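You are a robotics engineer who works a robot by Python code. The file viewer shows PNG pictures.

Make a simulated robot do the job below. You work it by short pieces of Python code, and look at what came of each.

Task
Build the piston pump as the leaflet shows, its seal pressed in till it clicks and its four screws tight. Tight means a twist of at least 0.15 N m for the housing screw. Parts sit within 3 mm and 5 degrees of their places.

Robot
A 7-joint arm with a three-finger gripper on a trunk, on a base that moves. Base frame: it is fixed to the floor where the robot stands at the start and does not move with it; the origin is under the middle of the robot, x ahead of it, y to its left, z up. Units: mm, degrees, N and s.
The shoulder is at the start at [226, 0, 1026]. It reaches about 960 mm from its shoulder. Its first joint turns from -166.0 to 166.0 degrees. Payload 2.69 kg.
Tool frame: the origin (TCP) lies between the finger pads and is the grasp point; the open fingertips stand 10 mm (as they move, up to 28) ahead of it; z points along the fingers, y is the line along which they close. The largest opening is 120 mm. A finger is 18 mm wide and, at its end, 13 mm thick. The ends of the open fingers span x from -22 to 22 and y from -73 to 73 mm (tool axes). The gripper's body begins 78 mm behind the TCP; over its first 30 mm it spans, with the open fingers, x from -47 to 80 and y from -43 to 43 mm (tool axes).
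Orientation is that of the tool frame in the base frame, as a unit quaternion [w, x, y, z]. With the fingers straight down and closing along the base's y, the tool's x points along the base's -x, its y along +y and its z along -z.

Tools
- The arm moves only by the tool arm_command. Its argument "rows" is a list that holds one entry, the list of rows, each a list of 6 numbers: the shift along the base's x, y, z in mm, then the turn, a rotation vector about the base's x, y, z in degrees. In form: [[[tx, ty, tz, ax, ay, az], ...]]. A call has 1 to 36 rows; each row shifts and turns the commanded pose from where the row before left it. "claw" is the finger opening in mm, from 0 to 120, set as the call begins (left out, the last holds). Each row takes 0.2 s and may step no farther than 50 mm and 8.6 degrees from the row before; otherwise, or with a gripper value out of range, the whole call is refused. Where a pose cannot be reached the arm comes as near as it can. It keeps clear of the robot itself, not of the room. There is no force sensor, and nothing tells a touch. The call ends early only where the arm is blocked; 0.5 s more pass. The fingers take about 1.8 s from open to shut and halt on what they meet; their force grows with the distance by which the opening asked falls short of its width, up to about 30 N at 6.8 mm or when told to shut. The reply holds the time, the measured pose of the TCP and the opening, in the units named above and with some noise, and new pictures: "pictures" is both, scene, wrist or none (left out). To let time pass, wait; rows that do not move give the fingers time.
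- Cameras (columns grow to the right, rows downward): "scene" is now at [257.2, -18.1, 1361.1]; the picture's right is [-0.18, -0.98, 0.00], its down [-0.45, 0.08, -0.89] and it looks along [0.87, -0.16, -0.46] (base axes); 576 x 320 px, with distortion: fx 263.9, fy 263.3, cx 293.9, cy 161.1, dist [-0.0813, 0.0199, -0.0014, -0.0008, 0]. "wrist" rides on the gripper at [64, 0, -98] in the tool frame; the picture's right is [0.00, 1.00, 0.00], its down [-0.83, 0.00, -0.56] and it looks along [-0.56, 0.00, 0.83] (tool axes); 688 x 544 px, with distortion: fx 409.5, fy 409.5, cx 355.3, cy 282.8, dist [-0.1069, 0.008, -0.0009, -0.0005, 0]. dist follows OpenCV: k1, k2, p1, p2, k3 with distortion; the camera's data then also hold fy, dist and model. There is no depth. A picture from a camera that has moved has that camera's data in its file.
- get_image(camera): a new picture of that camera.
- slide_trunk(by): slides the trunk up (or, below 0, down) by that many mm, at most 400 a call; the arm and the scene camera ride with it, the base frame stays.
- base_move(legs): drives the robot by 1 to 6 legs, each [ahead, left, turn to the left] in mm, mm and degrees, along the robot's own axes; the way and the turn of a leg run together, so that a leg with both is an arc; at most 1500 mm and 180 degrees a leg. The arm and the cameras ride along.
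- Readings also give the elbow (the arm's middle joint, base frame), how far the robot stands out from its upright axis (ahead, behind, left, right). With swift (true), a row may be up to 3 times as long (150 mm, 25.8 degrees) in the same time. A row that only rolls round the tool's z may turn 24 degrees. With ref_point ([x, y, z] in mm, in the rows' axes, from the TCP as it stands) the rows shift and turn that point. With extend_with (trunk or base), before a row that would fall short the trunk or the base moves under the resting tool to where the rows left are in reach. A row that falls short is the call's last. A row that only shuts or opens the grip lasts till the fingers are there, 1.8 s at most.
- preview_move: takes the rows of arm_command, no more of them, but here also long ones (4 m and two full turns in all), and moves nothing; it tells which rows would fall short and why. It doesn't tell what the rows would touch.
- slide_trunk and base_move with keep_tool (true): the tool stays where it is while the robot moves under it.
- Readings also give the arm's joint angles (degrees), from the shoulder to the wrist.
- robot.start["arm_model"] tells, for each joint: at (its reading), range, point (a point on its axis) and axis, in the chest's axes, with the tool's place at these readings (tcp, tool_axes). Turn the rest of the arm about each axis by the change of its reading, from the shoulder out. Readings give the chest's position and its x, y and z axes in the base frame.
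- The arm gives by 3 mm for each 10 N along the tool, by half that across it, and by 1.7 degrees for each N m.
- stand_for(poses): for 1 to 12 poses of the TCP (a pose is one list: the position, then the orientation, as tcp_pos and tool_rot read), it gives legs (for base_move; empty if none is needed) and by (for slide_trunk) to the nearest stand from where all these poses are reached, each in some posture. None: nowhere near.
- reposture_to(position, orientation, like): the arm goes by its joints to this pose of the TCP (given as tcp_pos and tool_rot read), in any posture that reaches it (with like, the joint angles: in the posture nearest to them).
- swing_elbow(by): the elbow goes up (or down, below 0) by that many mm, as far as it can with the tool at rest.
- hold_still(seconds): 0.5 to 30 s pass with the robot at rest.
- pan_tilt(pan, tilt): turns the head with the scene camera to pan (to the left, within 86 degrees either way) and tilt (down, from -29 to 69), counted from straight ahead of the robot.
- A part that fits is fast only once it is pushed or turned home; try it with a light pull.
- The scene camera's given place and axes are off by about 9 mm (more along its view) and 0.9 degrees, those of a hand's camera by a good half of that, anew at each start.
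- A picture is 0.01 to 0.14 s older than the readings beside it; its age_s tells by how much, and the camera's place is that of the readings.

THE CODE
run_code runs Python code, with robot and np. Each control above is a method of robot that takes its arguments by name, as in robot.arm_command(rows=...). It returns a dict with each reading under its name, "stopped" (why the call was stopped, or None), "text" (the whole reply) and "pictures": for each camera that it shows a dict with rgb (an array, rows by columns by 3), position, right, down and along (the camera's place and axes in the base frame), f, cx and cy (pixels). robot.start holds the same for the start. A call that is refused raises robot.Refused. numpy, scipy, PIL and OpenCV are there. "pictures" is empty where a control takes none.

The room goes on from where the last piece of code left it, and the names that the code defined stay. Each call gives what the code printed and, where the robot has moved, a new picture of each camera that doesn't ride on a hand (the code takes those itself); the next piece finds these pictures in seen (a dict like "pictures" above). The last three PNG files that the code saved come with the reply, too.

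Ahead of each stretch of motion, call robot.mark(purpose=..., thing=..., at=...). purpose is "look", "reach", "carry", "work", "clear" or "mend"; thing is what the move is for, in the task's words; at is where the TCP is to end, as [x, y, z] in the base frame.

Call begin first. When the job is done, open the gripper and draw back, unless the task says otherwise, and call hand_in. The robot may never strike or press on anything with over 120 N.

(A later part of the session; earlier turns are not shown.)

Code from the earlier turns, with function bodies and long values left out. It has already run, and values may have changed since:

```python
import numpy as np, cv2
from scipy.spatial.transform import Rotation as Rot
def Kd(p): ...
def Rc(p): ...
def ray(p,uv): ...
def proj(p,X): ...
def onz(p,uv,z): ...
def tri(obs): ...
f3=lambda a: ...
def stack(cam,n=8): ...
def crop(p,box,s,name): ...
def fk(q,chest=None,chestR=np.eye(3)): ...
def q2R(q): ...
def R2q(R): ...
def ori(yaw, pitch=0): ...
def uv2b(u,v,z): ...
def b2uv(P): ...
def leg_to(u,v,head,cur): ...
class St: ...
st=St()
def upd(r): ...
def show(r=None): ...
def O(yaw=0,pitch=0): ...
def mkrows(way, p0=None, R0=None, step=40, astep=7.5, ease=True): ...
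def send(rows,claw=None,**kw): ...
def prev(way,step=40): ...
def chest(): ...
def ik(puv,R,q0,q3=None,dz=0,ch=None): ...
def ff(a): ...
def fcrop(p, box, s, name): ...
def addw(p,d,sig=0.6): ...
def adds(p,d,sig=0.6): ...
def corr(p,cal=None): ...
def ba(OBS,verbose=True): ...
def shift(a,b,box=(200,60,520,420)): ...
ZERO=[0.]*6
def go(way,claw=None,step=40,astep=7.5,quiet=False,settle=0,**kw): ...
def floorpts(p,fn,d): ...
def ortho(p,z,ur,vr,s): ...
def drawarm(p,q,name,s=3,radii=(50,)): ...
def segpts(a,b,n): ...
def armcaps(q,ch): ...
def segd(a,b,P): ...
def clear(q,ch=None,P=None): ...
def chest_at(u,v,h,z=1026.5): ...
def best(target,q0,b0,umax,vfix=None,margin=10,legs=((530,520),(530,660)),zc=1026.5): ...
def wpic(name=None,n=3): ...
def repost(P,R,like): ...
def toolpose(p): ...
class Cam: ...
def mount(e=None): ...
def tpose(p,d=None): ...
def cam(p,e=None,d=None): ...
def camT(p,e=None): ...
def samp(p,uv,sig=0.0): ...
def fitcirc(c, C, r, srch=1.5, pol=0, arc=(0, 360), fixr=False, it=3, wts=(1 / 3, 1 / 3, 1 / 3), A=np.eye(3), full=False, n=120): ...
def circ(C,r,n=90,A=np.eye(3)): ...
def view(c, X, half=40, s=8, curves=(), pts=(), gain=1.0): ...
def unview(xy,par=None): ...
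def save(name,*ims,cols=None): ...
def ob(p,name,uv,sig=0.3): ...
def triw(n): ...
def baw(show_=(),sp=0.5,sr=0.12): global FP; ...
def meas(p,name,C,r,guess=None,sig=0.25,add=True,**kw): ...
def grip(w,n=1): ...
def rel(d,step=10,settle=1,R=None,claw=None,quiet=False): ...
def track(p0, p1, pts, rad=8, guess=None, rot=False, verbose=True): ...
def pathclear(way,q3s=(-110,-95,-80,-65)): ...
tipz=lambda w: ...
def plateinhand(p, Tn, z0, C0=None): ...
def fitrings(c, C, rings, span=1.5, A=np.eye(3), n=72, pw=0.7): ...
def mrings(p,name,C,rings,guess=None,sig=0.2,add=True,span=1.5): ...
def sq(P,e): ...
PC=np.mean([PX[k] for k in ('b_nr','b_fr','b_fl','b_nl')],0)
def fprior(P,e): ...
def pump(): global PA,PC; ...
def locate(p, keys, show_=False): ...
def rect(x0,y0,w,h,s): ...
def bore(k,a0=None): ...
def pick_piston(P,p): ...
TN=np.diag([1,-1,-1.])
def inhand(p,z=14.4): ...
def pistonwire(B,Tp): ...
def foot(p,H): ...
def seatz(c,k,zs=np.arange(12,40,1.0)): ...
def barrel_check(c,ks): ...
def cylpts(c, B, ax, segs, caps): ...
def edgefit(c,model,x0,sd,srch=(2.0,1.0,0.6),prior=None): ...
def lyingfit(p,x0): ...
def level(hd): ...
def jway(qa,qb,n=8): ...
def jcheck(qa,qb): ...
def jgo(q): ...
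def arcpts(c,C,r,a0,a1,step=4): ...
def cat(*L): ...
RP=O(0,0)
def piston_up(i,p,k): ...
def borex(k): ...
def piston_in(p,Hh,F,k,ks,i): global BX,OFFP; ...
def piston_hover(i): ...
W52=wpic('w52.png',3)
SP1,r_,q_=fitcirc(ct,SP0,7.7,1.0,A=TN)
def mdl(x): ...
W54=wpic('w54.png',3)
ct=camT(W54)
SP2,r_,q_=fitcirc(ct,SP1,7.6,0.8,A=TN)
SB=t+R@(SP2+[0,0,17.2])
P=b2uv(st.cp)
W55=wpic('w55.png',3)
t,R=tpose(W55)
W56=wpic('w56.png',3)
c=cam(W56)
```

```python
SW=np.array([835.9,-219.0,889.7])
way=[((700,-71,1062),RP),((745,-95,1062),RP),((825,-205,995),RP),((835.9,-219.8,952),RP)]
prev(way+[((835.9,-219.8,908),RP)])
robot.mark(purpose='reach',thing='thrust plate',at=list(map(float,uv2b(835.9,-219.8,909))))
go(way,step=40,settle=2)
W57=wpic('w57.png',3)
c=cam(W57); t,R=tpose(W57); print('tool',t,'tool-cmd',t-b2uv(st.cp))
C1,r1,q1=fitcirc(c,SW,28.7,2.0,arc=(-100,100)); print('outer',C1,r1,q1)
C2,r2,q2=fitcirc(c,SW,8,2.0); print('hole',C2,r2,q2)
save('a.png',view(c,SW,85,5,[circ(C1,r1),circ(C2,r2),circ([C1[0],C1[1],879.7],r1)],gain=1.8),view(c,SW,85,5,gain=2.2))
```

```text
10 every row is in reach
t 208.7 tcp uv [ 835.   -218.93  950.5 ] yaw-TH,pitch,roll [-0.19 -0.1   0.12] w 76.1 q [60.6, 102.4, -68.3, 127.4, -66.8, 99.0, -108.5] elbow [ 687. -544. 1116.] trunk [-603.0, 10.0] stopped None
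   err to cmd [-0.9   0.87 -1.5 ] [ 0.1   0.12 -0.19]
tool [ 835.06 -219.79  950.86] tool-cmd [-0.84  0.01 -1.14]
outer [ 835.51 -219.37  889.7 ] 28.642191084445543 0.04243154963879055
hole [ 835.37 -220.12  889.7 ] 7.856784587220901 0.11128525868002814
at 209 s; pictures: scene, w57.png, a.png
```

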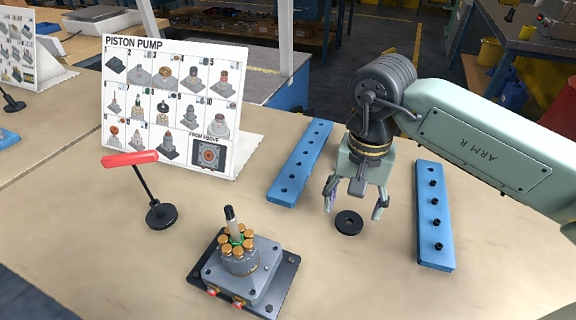

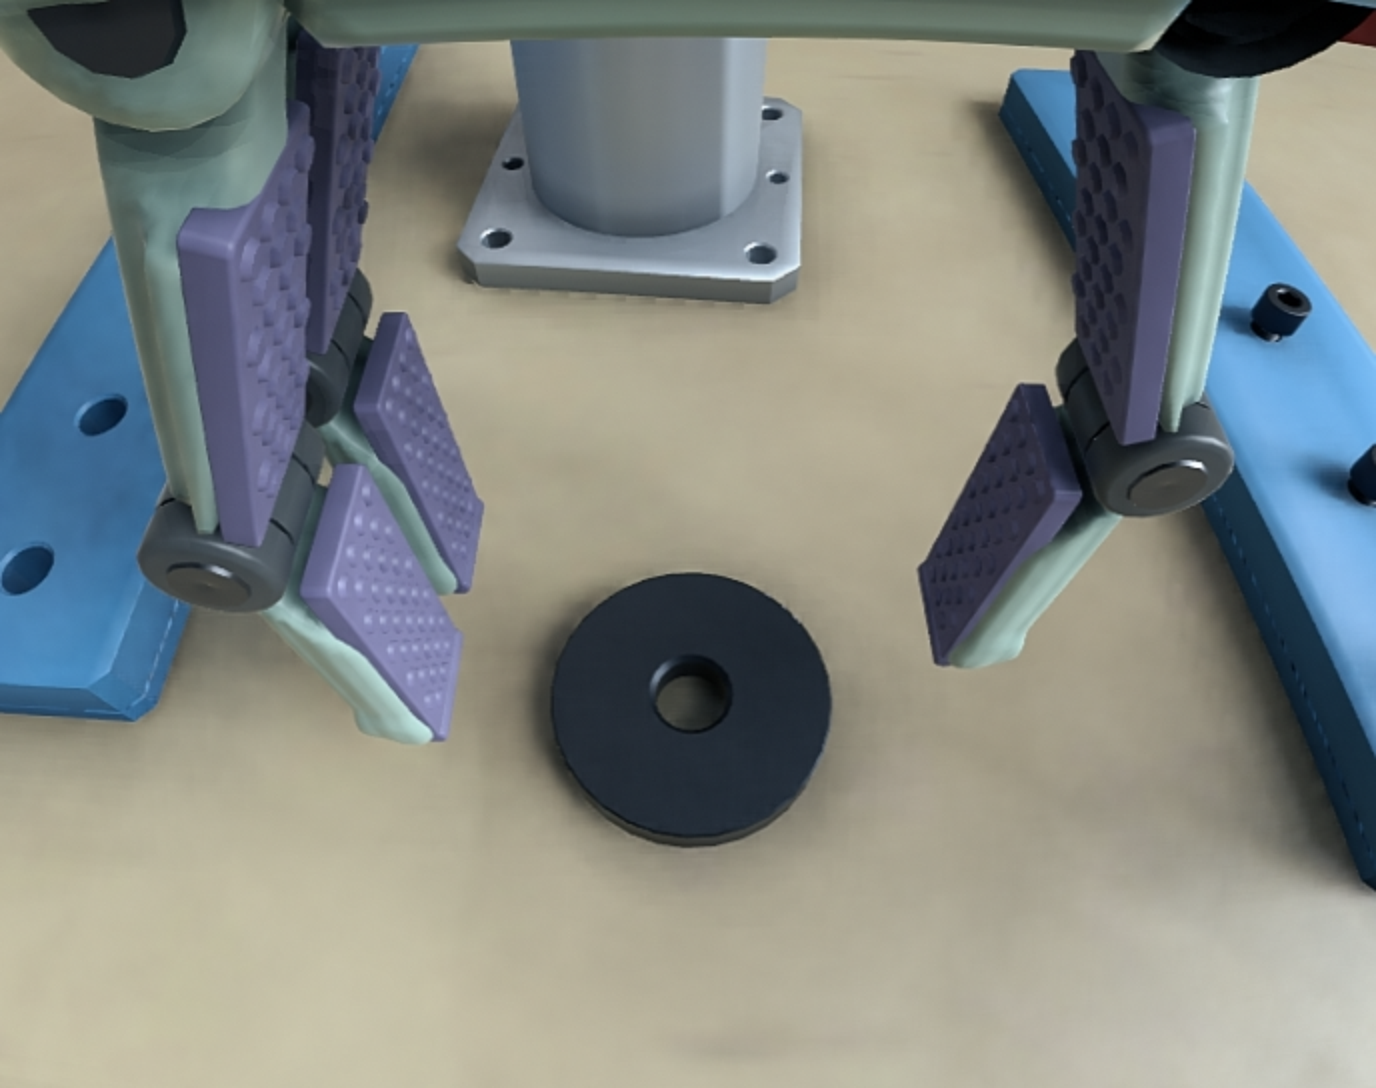

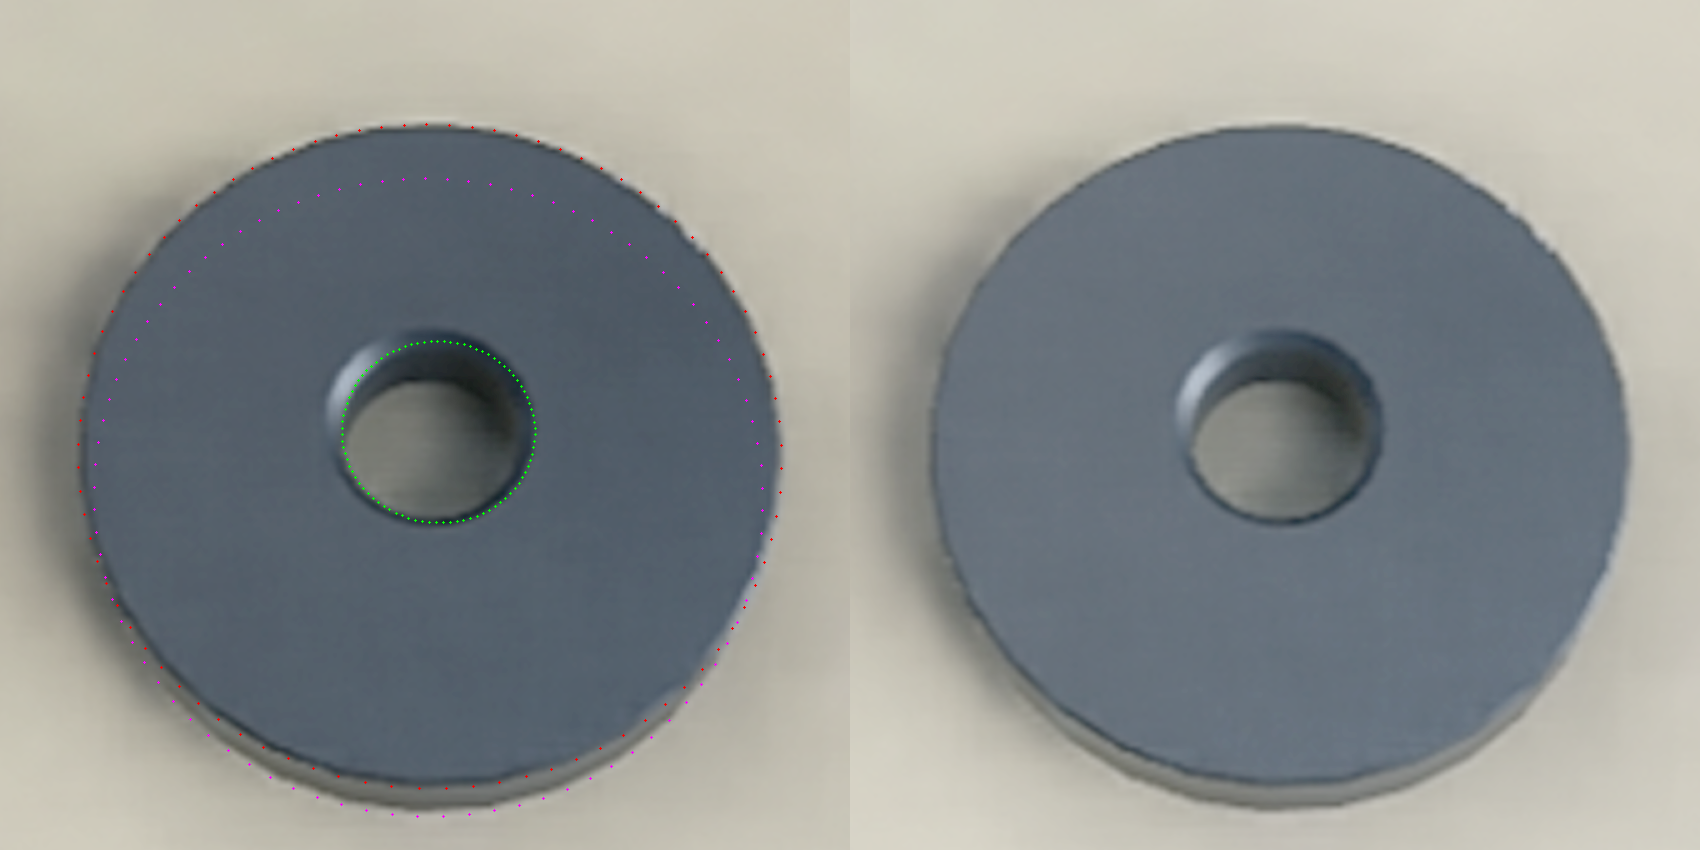

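```python
go([((836.3,-219.6,910),RP)],step=20,settle=1,claw=70)
grip(50,2)
W58=wpic('w58.png',3)
ct=camT(W58)
T1,r1,q1=fitcirc(ct,[0,0.2,20],28.5,2.0,arc=[(-50,50),(130,230)],A=TN); print('outer',T1,r1,q1, 'tool',tpose(W58)[0])
```

```text
t 209.9 tcp uv [ 834.57 -219.05  908.8 ] yaw-TH,pitch,roll [-0.19 -0.1   0.12] w 69.8 q [60.7, 99.5, -73.7, 130.1, -72.2, 96.1, -107.8] elbow [ 692. -546. 1096.] trunk [-603.0, 10.0] stopped None
   err to cmd [-1.73  0.55 -1.2 ] [ 0.1   0.12 -0.19]
grip 57.5 t 211.2 err [-1.77  0.35 -1.2 ]
outer [ 0.06  0.22 20.  ] 28.72959868793055 0.027061998098590404 tool [ 835.31 -219.55  909.07]
at 211 s; pictures: scene, w58.png
```

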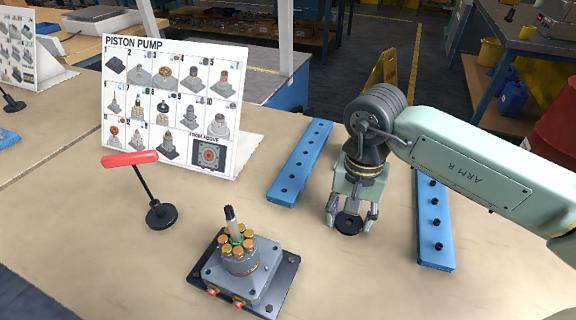

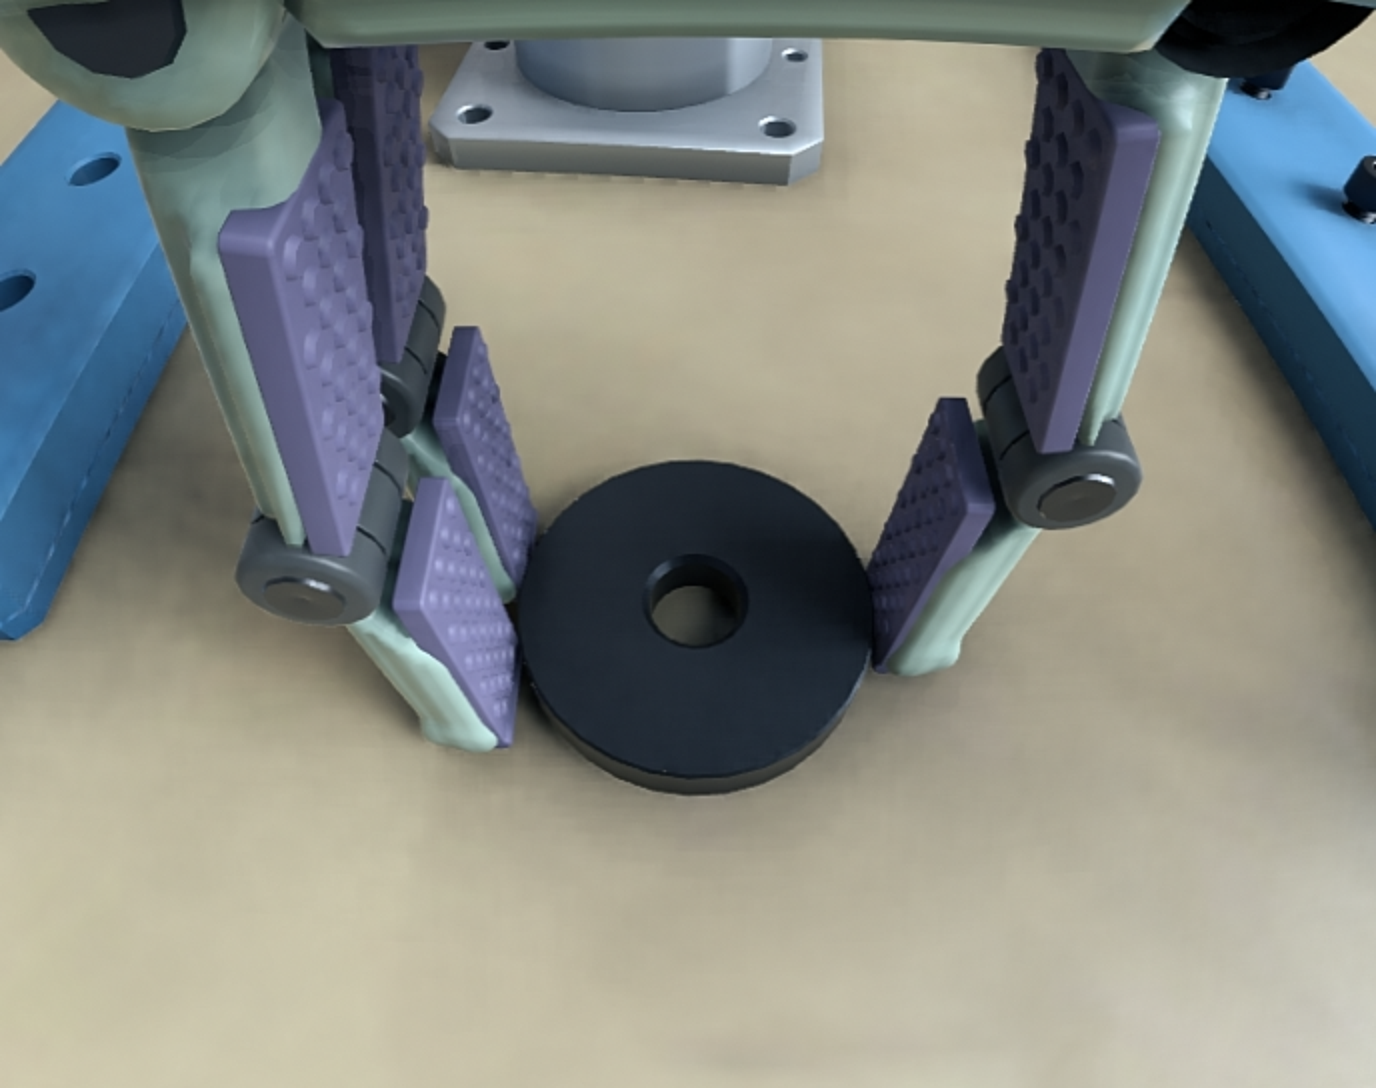

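```python
robot.mark(purpose='carry',thing='thrust plate',at=list(map(float,uv2b(672.2,-69.4,1018.5))))
go([((836.3,-219.6,932),RP)],step=12,quiet=True); print('w',st.w)
if st.w>55:
    go([((815,-200,1020),RP),((725,-118,1112),RP),((672.2,-69.4,1110),RP),((672.2,-69.4,1100),RP)],step=42,settle=2)
W59=wpic('w59.png',4)
ct=camT(W59)
T2,r1,q1=fitcirc(ct,T1,28.7,1.0,arc=[(-50,50),(130,230)],A=TN); print('outer',T2,r1,q1)
locate(W59,['b_nr','b_nl']); c=cam(W59); t,R=tpose(W59)
SB=t+R@(T2+[0,0,9.5]); print('plate bottom',SB,'minus PC',SB-PC)
save('a.png',view(c,[PC[0],PC[1],1065],50,8,[circ([PC[0],PC[1],1061],6),circ(SB,7.3)],gain=1.8))
```

```text
w 57.5
t 214.6 tcp uv [ 669.5   -67.57 1100.3 ] yaw-TH,pitch,roll [-0.07 -0.    0.  ] w 57.5 q [32.7, 118.3, -45.9, 123.2, -40.8, 104.7, -70.8] elbow [ 760. -398. 1217.] trunk [-603.0, 10.0] stopped None
   err to cmd [-2.7   1.83  0.3 ] [ 0.    0.   -0.07]
outer [ 1.65  0.08 20.  ] 28.594830400754713 0.08466905638445965
locate [-0.82 -0.37 -1.21 -0.01  0.01  0.07] res px 0.05387804561263465 tool-cmd [-2.26  0.1  -1.27]
plate bottom [ 668.29  -69.21 1069.23] minus PC [ -3.18  -0.45 148.21]
at 215 s; pictures: scene, w59.png, a.png
```

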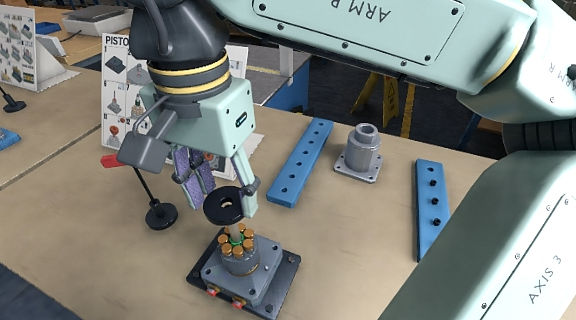

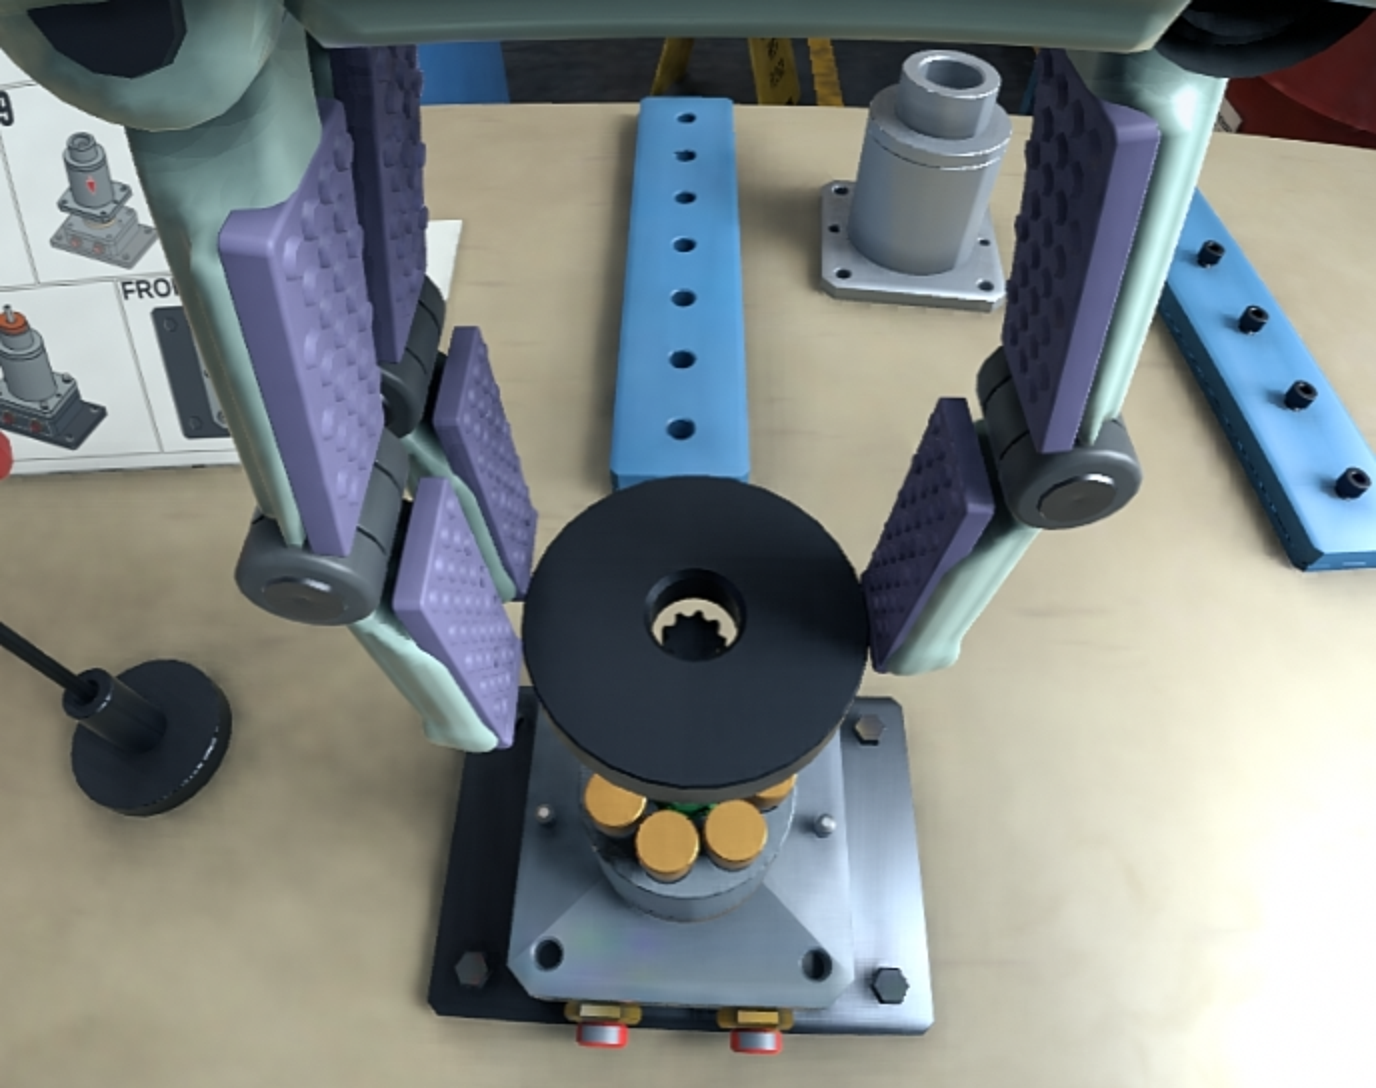

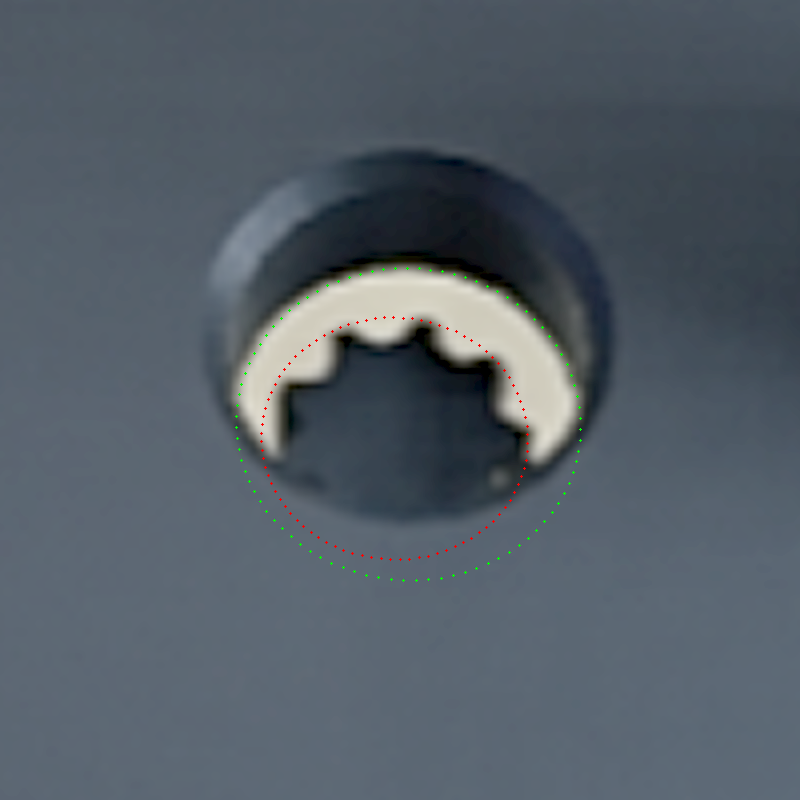

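```python
def ringmodel(rings):
    # rings: (r,dz(toward tool z),a0,a1); x=(x,y,z,tiltx,tilty) in tool frame
    def m(x,dr=None):
        Rr=Rot.from_rotvec(np.radians([x[3],x[4],0])).as_matrix(); P=[];N=[]
        for k,(r,dz,a0,a1) in enumerate(rings):
            th=np.radians(np.arange(a0,a1,max(2,60/r))); e=np.c_[np.cos(th),np.sin(th),np.zeros(len(th))]
            rr=r+(x[5+k] if len(x)>5 else 0)
            P.append((e*rr+[0,0,dz])@Rr.T+x[:3]); N.append(e@Rr.T)
        return np.concatenate(P),np.concatenate(N)
    return m
rings=[(28.7,0,125,235),(28.7,0,-50,50),(28.7,9.0,-40,40),(8.5,0,0,360),(7.3,9.2,130,230)]
m=ringmodel(rings)
ct=camT(W58); x58,q_=edgefit(ct,m,[0.06,0.2,19.6,0,0,0,0,0,0,0],[.3,.3,.01,.01,.01,1,1,1,1,1],srch=(0.9,0.6,0.4)); print(x58,q_)
rings2=[(r+x58[5+k],dz,a,b) for k,(r,dz,a,b) in enumerate(rings)]; m2=ringmodel(rings2)
ct9=camT(W59); x59,q_=edgefit(ct9,m2,[1.2,0.1,20.3,0,0],[5,5,5,9,9],srch=(1.2,0.7,0.4,0.4)); print(x59,q_)
save('a.png',view(ct,[0,0,22],100,4,[m(x58)[0]],gain=2),view(ct9,[0,0,22],100,4,[m2(x59)[0]],gain=2))
```

```text
[ 0.02  0.23 19.6  -0.    0.   -0.37  0.12  0.12  0.06  0.44] 0.07194365258712333
[ 0.3   0.19 23.88 -0.02 -0.35] 0.0972726896128504
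at 215 s; pictures: a.png
```

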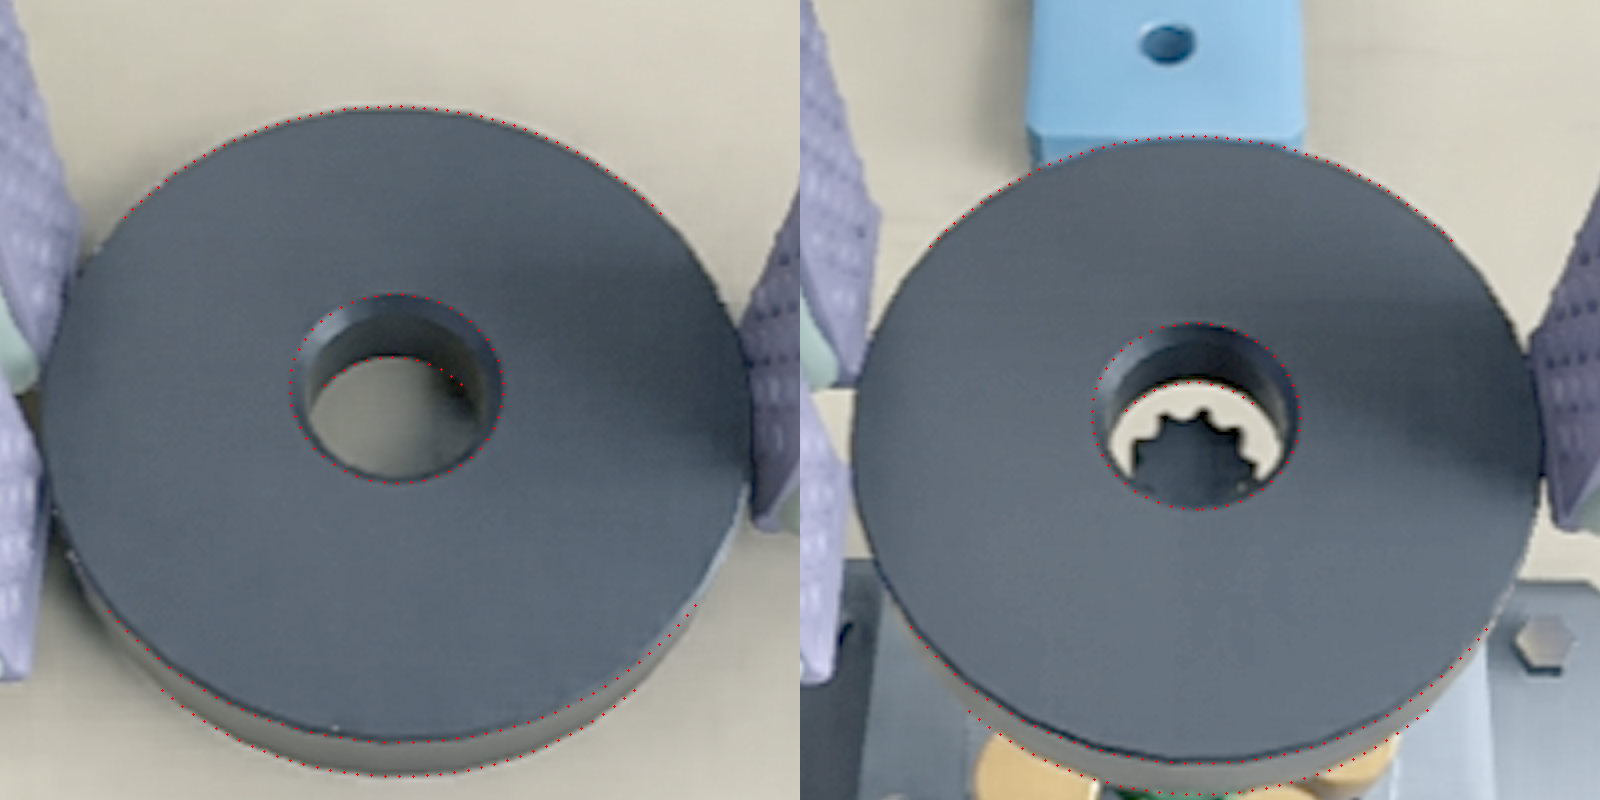

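```python
def rowsuv(ds):
    return [[float(v) for v in np.r_[uv2b(*d)-uv2b(0,0,0),0,0,0]] for d in ds]
send(rowsuv([(1.3,0.1,-1.5),(0,0,-4.5),(0,0,-6),(0,0,-5)])); show()
W60=wpic('w60.png',1)
ct=camT(W60); x60,q_=edgefit(ct,m2,x59,[5,5,5,9,9],srch=(1.5,0.7,0.4,0.4)); print(x60,q_)
locate(W60,['b_nr','b_nl']); c=cam(W60); t,R=tpose(W60)
SB=t+R@(x60[:3]+[0,0,9.5]); print('plate bottom',SB,'minus PC',SB-PC)
```

```text
t 215.8 tcp uv [ 673.1   -69.55 1081.8 ] yaw-TH,pitch,roll [-0.07 -0.01 -0.11] w 57.5 q [32.8, 117.1, -47.5, 125.4, -42.4, 103.1, -70.6] elbow [ 764. -401. 1210.] trunk [-603.0, 10.0] stopped None
[ 0.28  0.19 23.95  0.02 -0.32] 0.10167930347074408
locate [-0.83  0.81 -0.71  0.01  0.01  0.06] res px 0.03569640060493384 tool-cmd [-1.45  0.74 -1.5 ]
plate bottom [ 671.78  -68.39 1048.05] minus PC [  0.32   0.36 127.04]
at 216 s; pictures: scene, w60.png
```

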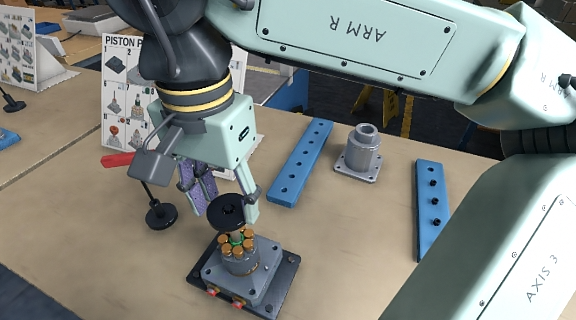

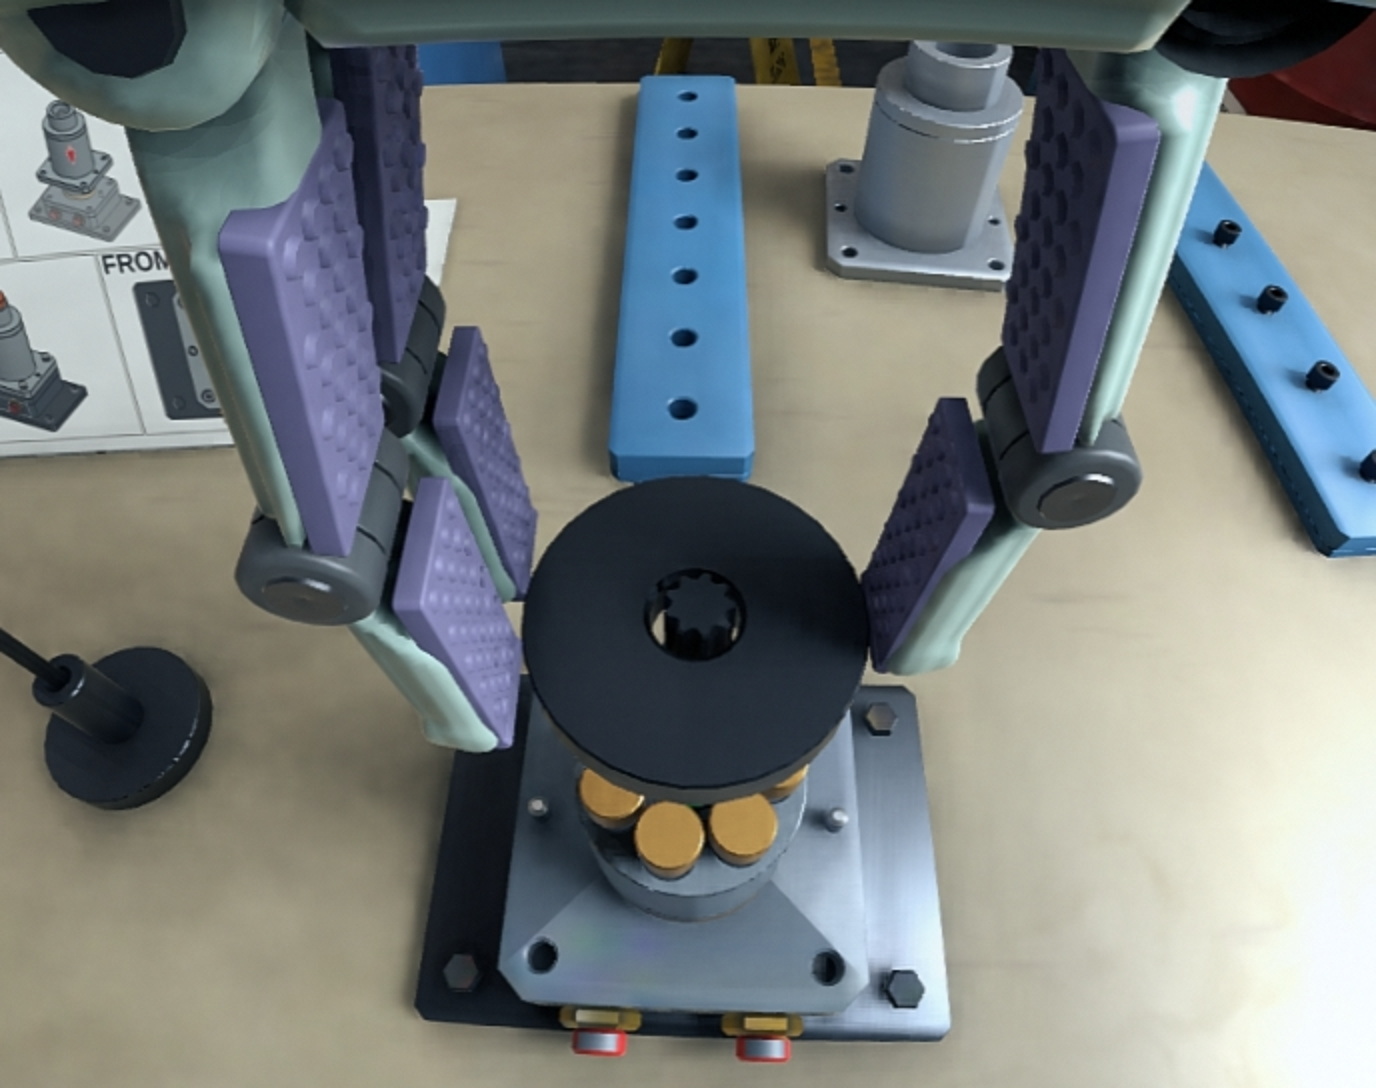

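```python
send(rowsuv([(-0.4,-0.6,-4),(-0.2,0,-5),(0,0,-6),(0,0,-11),(-0.2,0,-13),(0,0,-10),(0,0,-6),(0,0,-3.5)])+[ZERO]); show()
W61=wpic('w61.png',3)
ct=camT(W61); x61,q_=edgefit(ct,m2,x60,[5,5,5,9,9],srch=(1.0,0.7,0.4,0.4)); print(x61,q_)
locate(W61,['b_nr','b_nl']); c=cam(W61); t,R=tpose(W61)
SB=t+R@(x61[:3]+[0,0,9.5]); print('plate bottom',SB,'minus PC',SB-PC)
```

```text
t 217.8 tcp uv [ 673.22  -68.35 1022.9 ] yaw-TH,pitch,roll [-0.07 -0.    0.  ] w 57.5 q [33.1, 113.3, -53.0, 133.2, -47.7, 97.6, -68.9] elbow [ 775. -407. 1188.] trunk [-603.0, 10.0] stopped None
[ 0.32  0.19 23.89 -0.15 -0.19] 0.10920402464616707
locate [-0.72  0.01 -0.09 -0.    0.01  0.07] res px 0.025466051460171002 tool-cmd [-0.89  0.77 -1.03]
plate bottom [671.48 -68.95 990.08] minus PC [ 0.01 -0.2  69.07]
at 218 s; pictures: scene, w61.png
```

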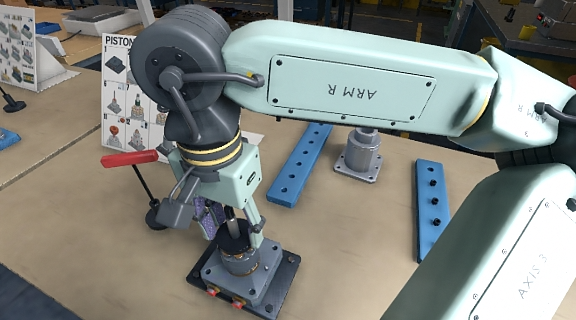

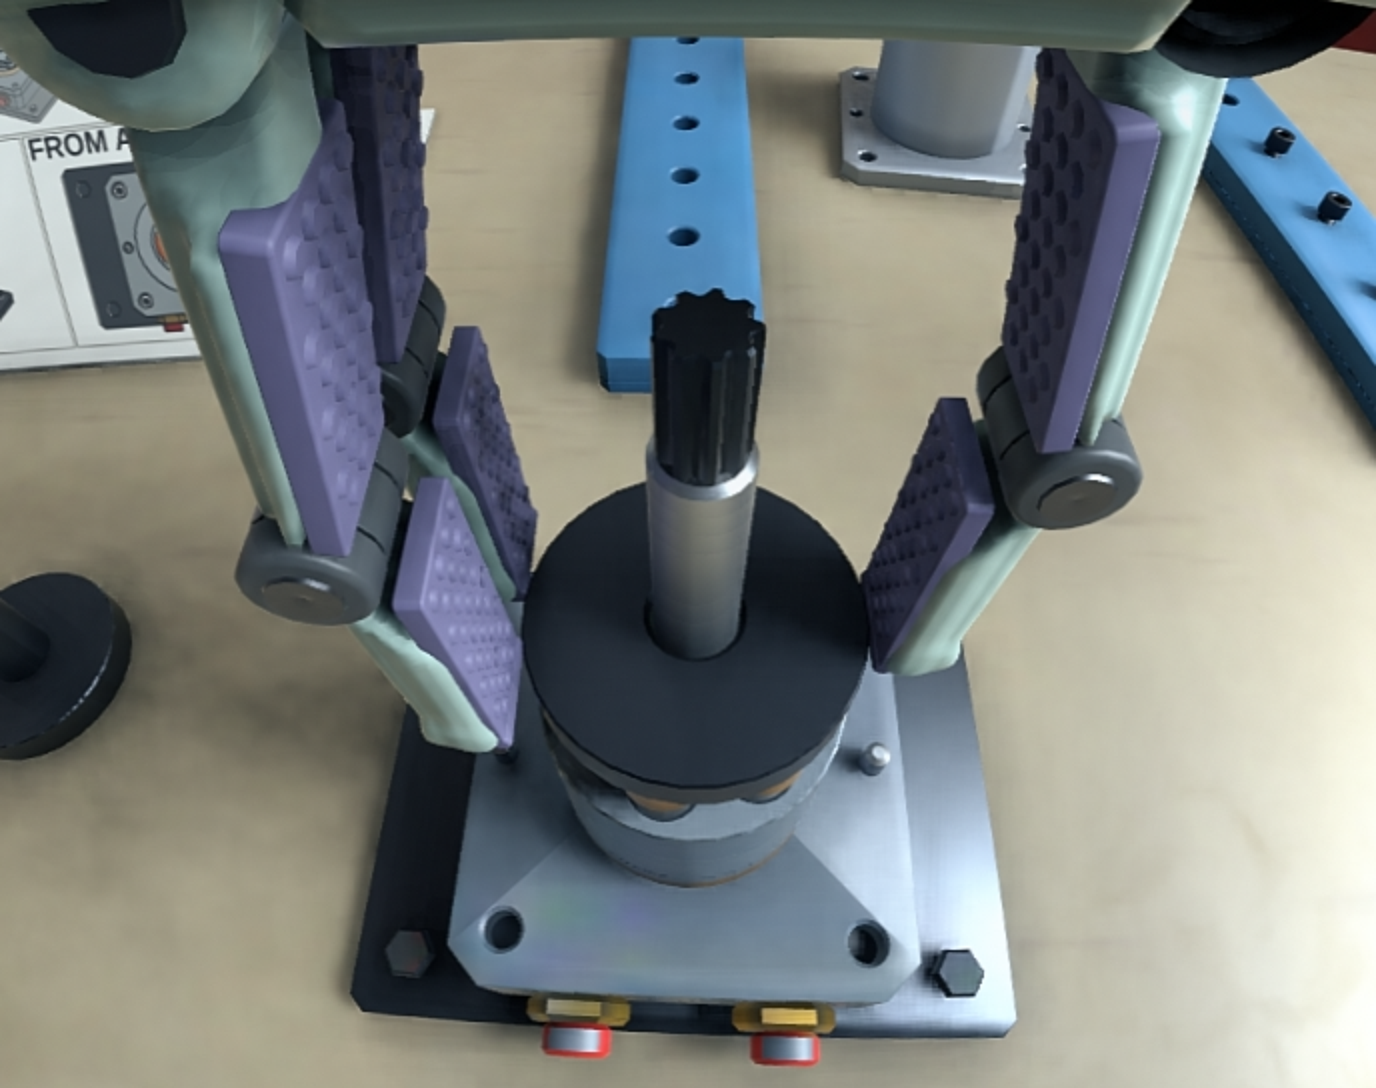

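```python
HH=[(5.0,0),(4.2,-0.8)]
HC=np.array([1020.9,-205.7,889.1]); HA=-6.15
def hpt(a,b,C=None,A=None):
    C=HC if C is None else C; A=HA if A is None else A
    return C+Rot.from_euler('z',A,degrees=True).apply([a,b,0])
ims=[]
for p in (W57,W58,W52):
    c=cam(p); out=[]
    for a,b in ((-41,41),(-41,-41)):
        C2,s=fitrings(c,hpt(a,b),HH,2.0); out.append(C2); ims.append(view(c,C2,18,8,[circ(C2,5,36)]))
    w_=out[0]-out[1]; print(out,np.linalg.norm(w_),np.degrees(np.arctan2(w_[1],w_[0]))-90)
save('a.png',*ims,cols=6)
c=cam(W59)
cur=[circ([HC[0],HC[1],981.5],23),circ([HC[0],HC[1],981.5],15),circ([HC[0],HC[1],957],37),circ([HC[0],HC[1],957],23),circ(HC,37)]
save('b.png',view(c,HC+[0,0,40],(60,75),7,cur),view(c,HC+[0,0,40],(60,75),7))
```

```text
[array([ 984.54, -160.28,  889.1 ]), array([ 975.76, -241.86,  889.1 ])] 82.05326787143522 -6.135903907848686
[array([ 984.34, -160.69,  889.1 ]), array([ 975.64, -242.47,  889.1 ])] 82.24648878888675 -6.076860051712984
[array([ 984.13, -160.23,  889.1 ]), array([ 975.58, -241.63,  889.1 ])] 81.84977987460032 -5.994183780548369
at 218 s; pictures: a.png, b.png
```

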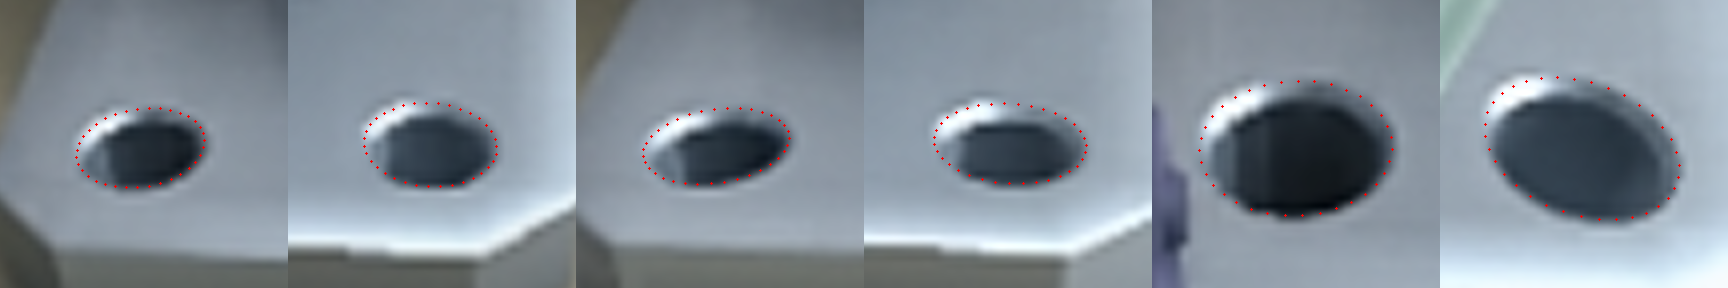

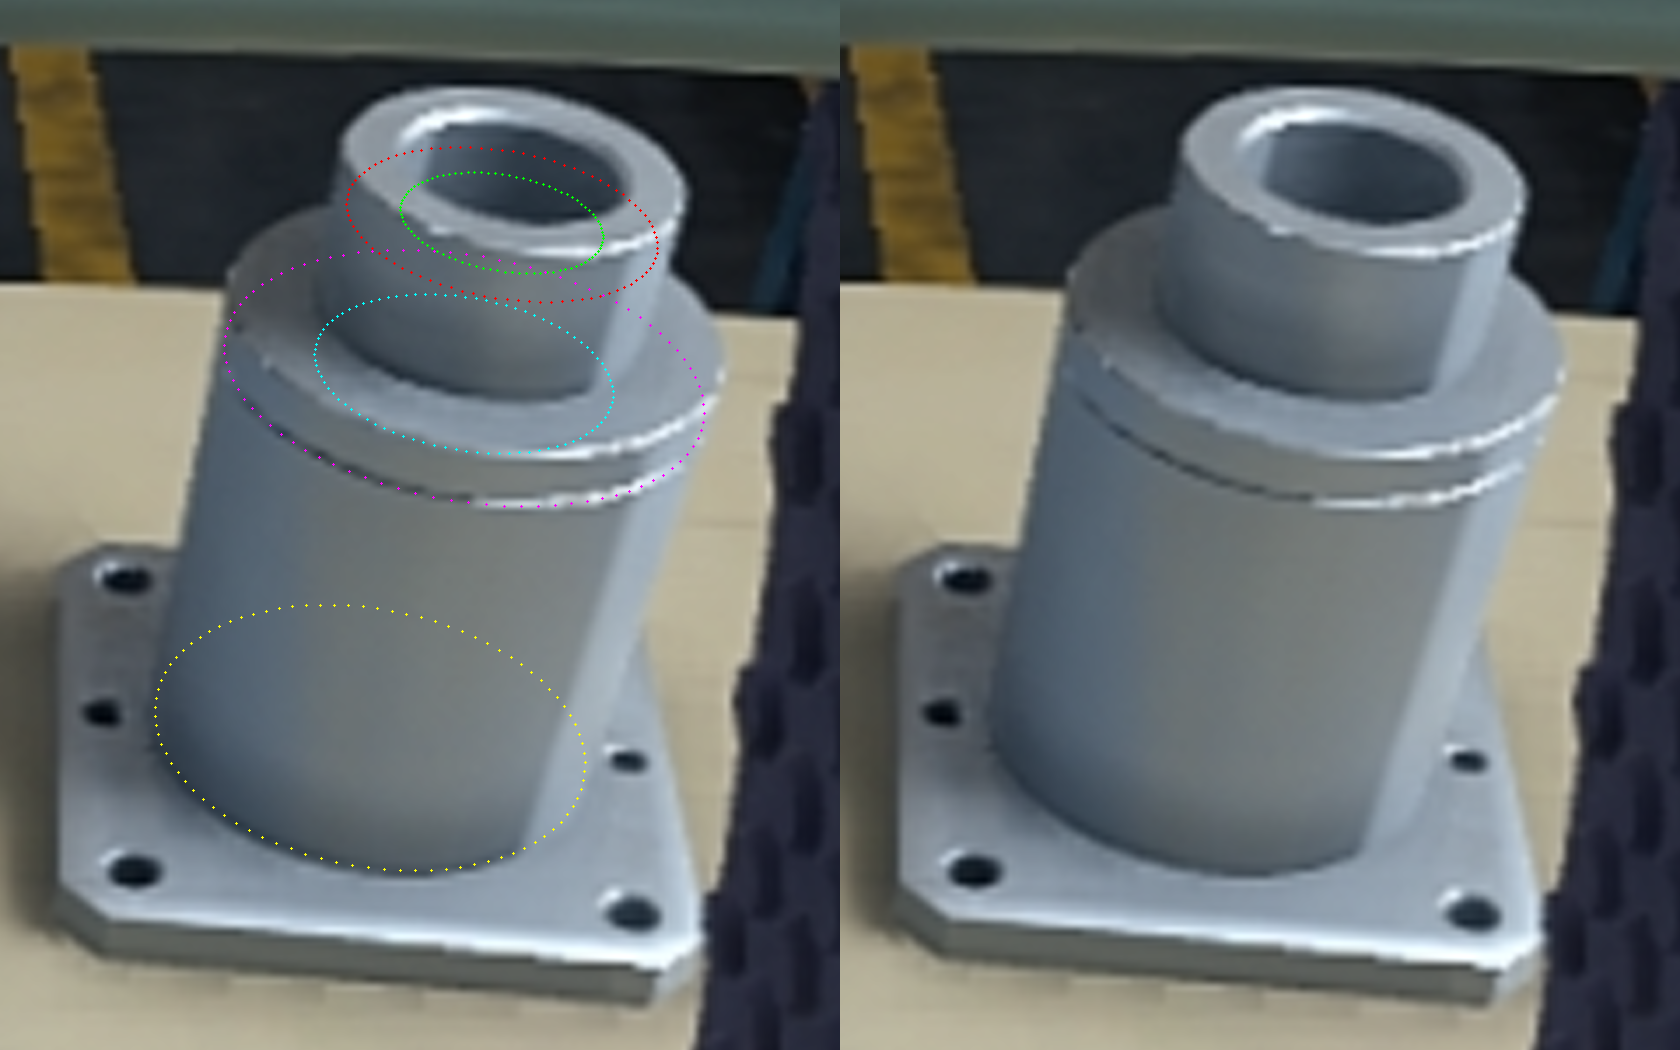

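```python
HC=np.array([1020.8,-205.55,889.1]); HA=-6.08
def hmodel(c):
    def m(x):
        zt,zs_,rn,rb,ri=x; P=[];N=[]
        for r,z,a0,a1 in ((rn,zt,-110,70),(rn,zs_,110,230),(rb,zs_,-110,-50),(rb,zs_,20,70),(rb,889.1,100,230),(ri,zt,100,230)):
            th=np.radians(np.arange(a0,a1,4)); e=np.c_[np.cos(th),np.sin(th),np.zeros(len(th))]; P.append(e*r+[HC[0],HC[1],z]); N.append(e)
        a,b=cylpts(c,np.array([HC[0],HC[1],0]),np.array([0,0,1.]),[(915,955,rb)],[]); P.append(a);N.append(b)
        return np.concatenate(P),np.concatenate(N)
    return m
c=cam(W59); m=hmodel(c); xh,q_=edgefit(c,m,[990,965.5,25,38,16.5],[3,3,2,2,2],srch=(3,1.5,1)); print(xh,q_)
save('b.png',view(c,HC+[0,0,40],(60,75),7,[m(xh)[0]]))
```

```text
[990.38 966.67  25.03  37.9   16.83] 0.06872242415399744
at 218 s; pictures: b.png
```

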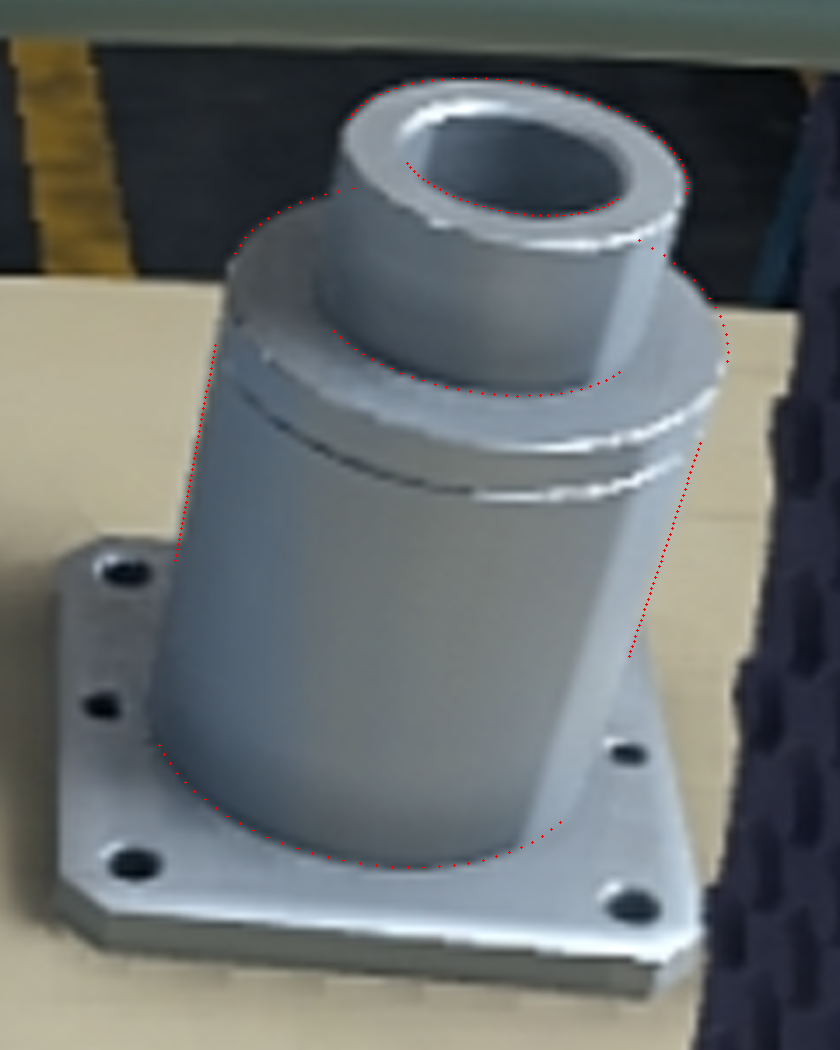

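```python
send(rowsuv([(0,0,-1.8)]))
robot.mark(purpose='clear',thing='thrust plate',at=list(map(float,uv2b(690,-70,1062))))
send([ZERO,ZERO]+rowsuv([(0,0,5),(0,0,10)]),claw=92); show()
W62=wpic('w62.png',3); locate(W62,['b_nr','b_nl']); c=cam(W62)
C1,r1,q1=fitcirc(c,[PC[0],PC[1],998.5],28.6,1.5,arc=[(-70,-20),(20,70),(110,250)]); print('plate',C1-PC,r1,q1)
RHs=O(-4.5,0)
prev([((700,-70,1066),RP),((800,-105,1066),O(-1.5)),((1000,-198,1035),RHs),((1020.8,-205.8,1012),RHs),((1020.8,-205.8,962),RHs),((1020.8,-205.8,1000),RHs),((900,-160,1160),O(-2)),((672,-69,1160),RP),((672,-69,1000),RP)])
```

```text
t 219.9 tcp uv [ 671.47  -69.05 1037.4 ] yaw-TH,pitch,roll [-0.07 -0.1   0.12] w 92.1 q [33.1, 113.8, -51.4, 131.5, -46.3, 99.1, -69.2] elbow [ 774. -406. 1190.] trunk [-603.0, 10.0] stopped None
locate [-0.06 -0.27 -0.11 -0.01  0.    0.06] res px 0.017287197838925294 tool-cmd [-0.78  0.13 -0.22]
plate [ 0.15 -0.24 77.49] 28.825685961917532 0.02797049353274577
29 every row is in reach
at 220 s; pictures: scene, w62.png
```

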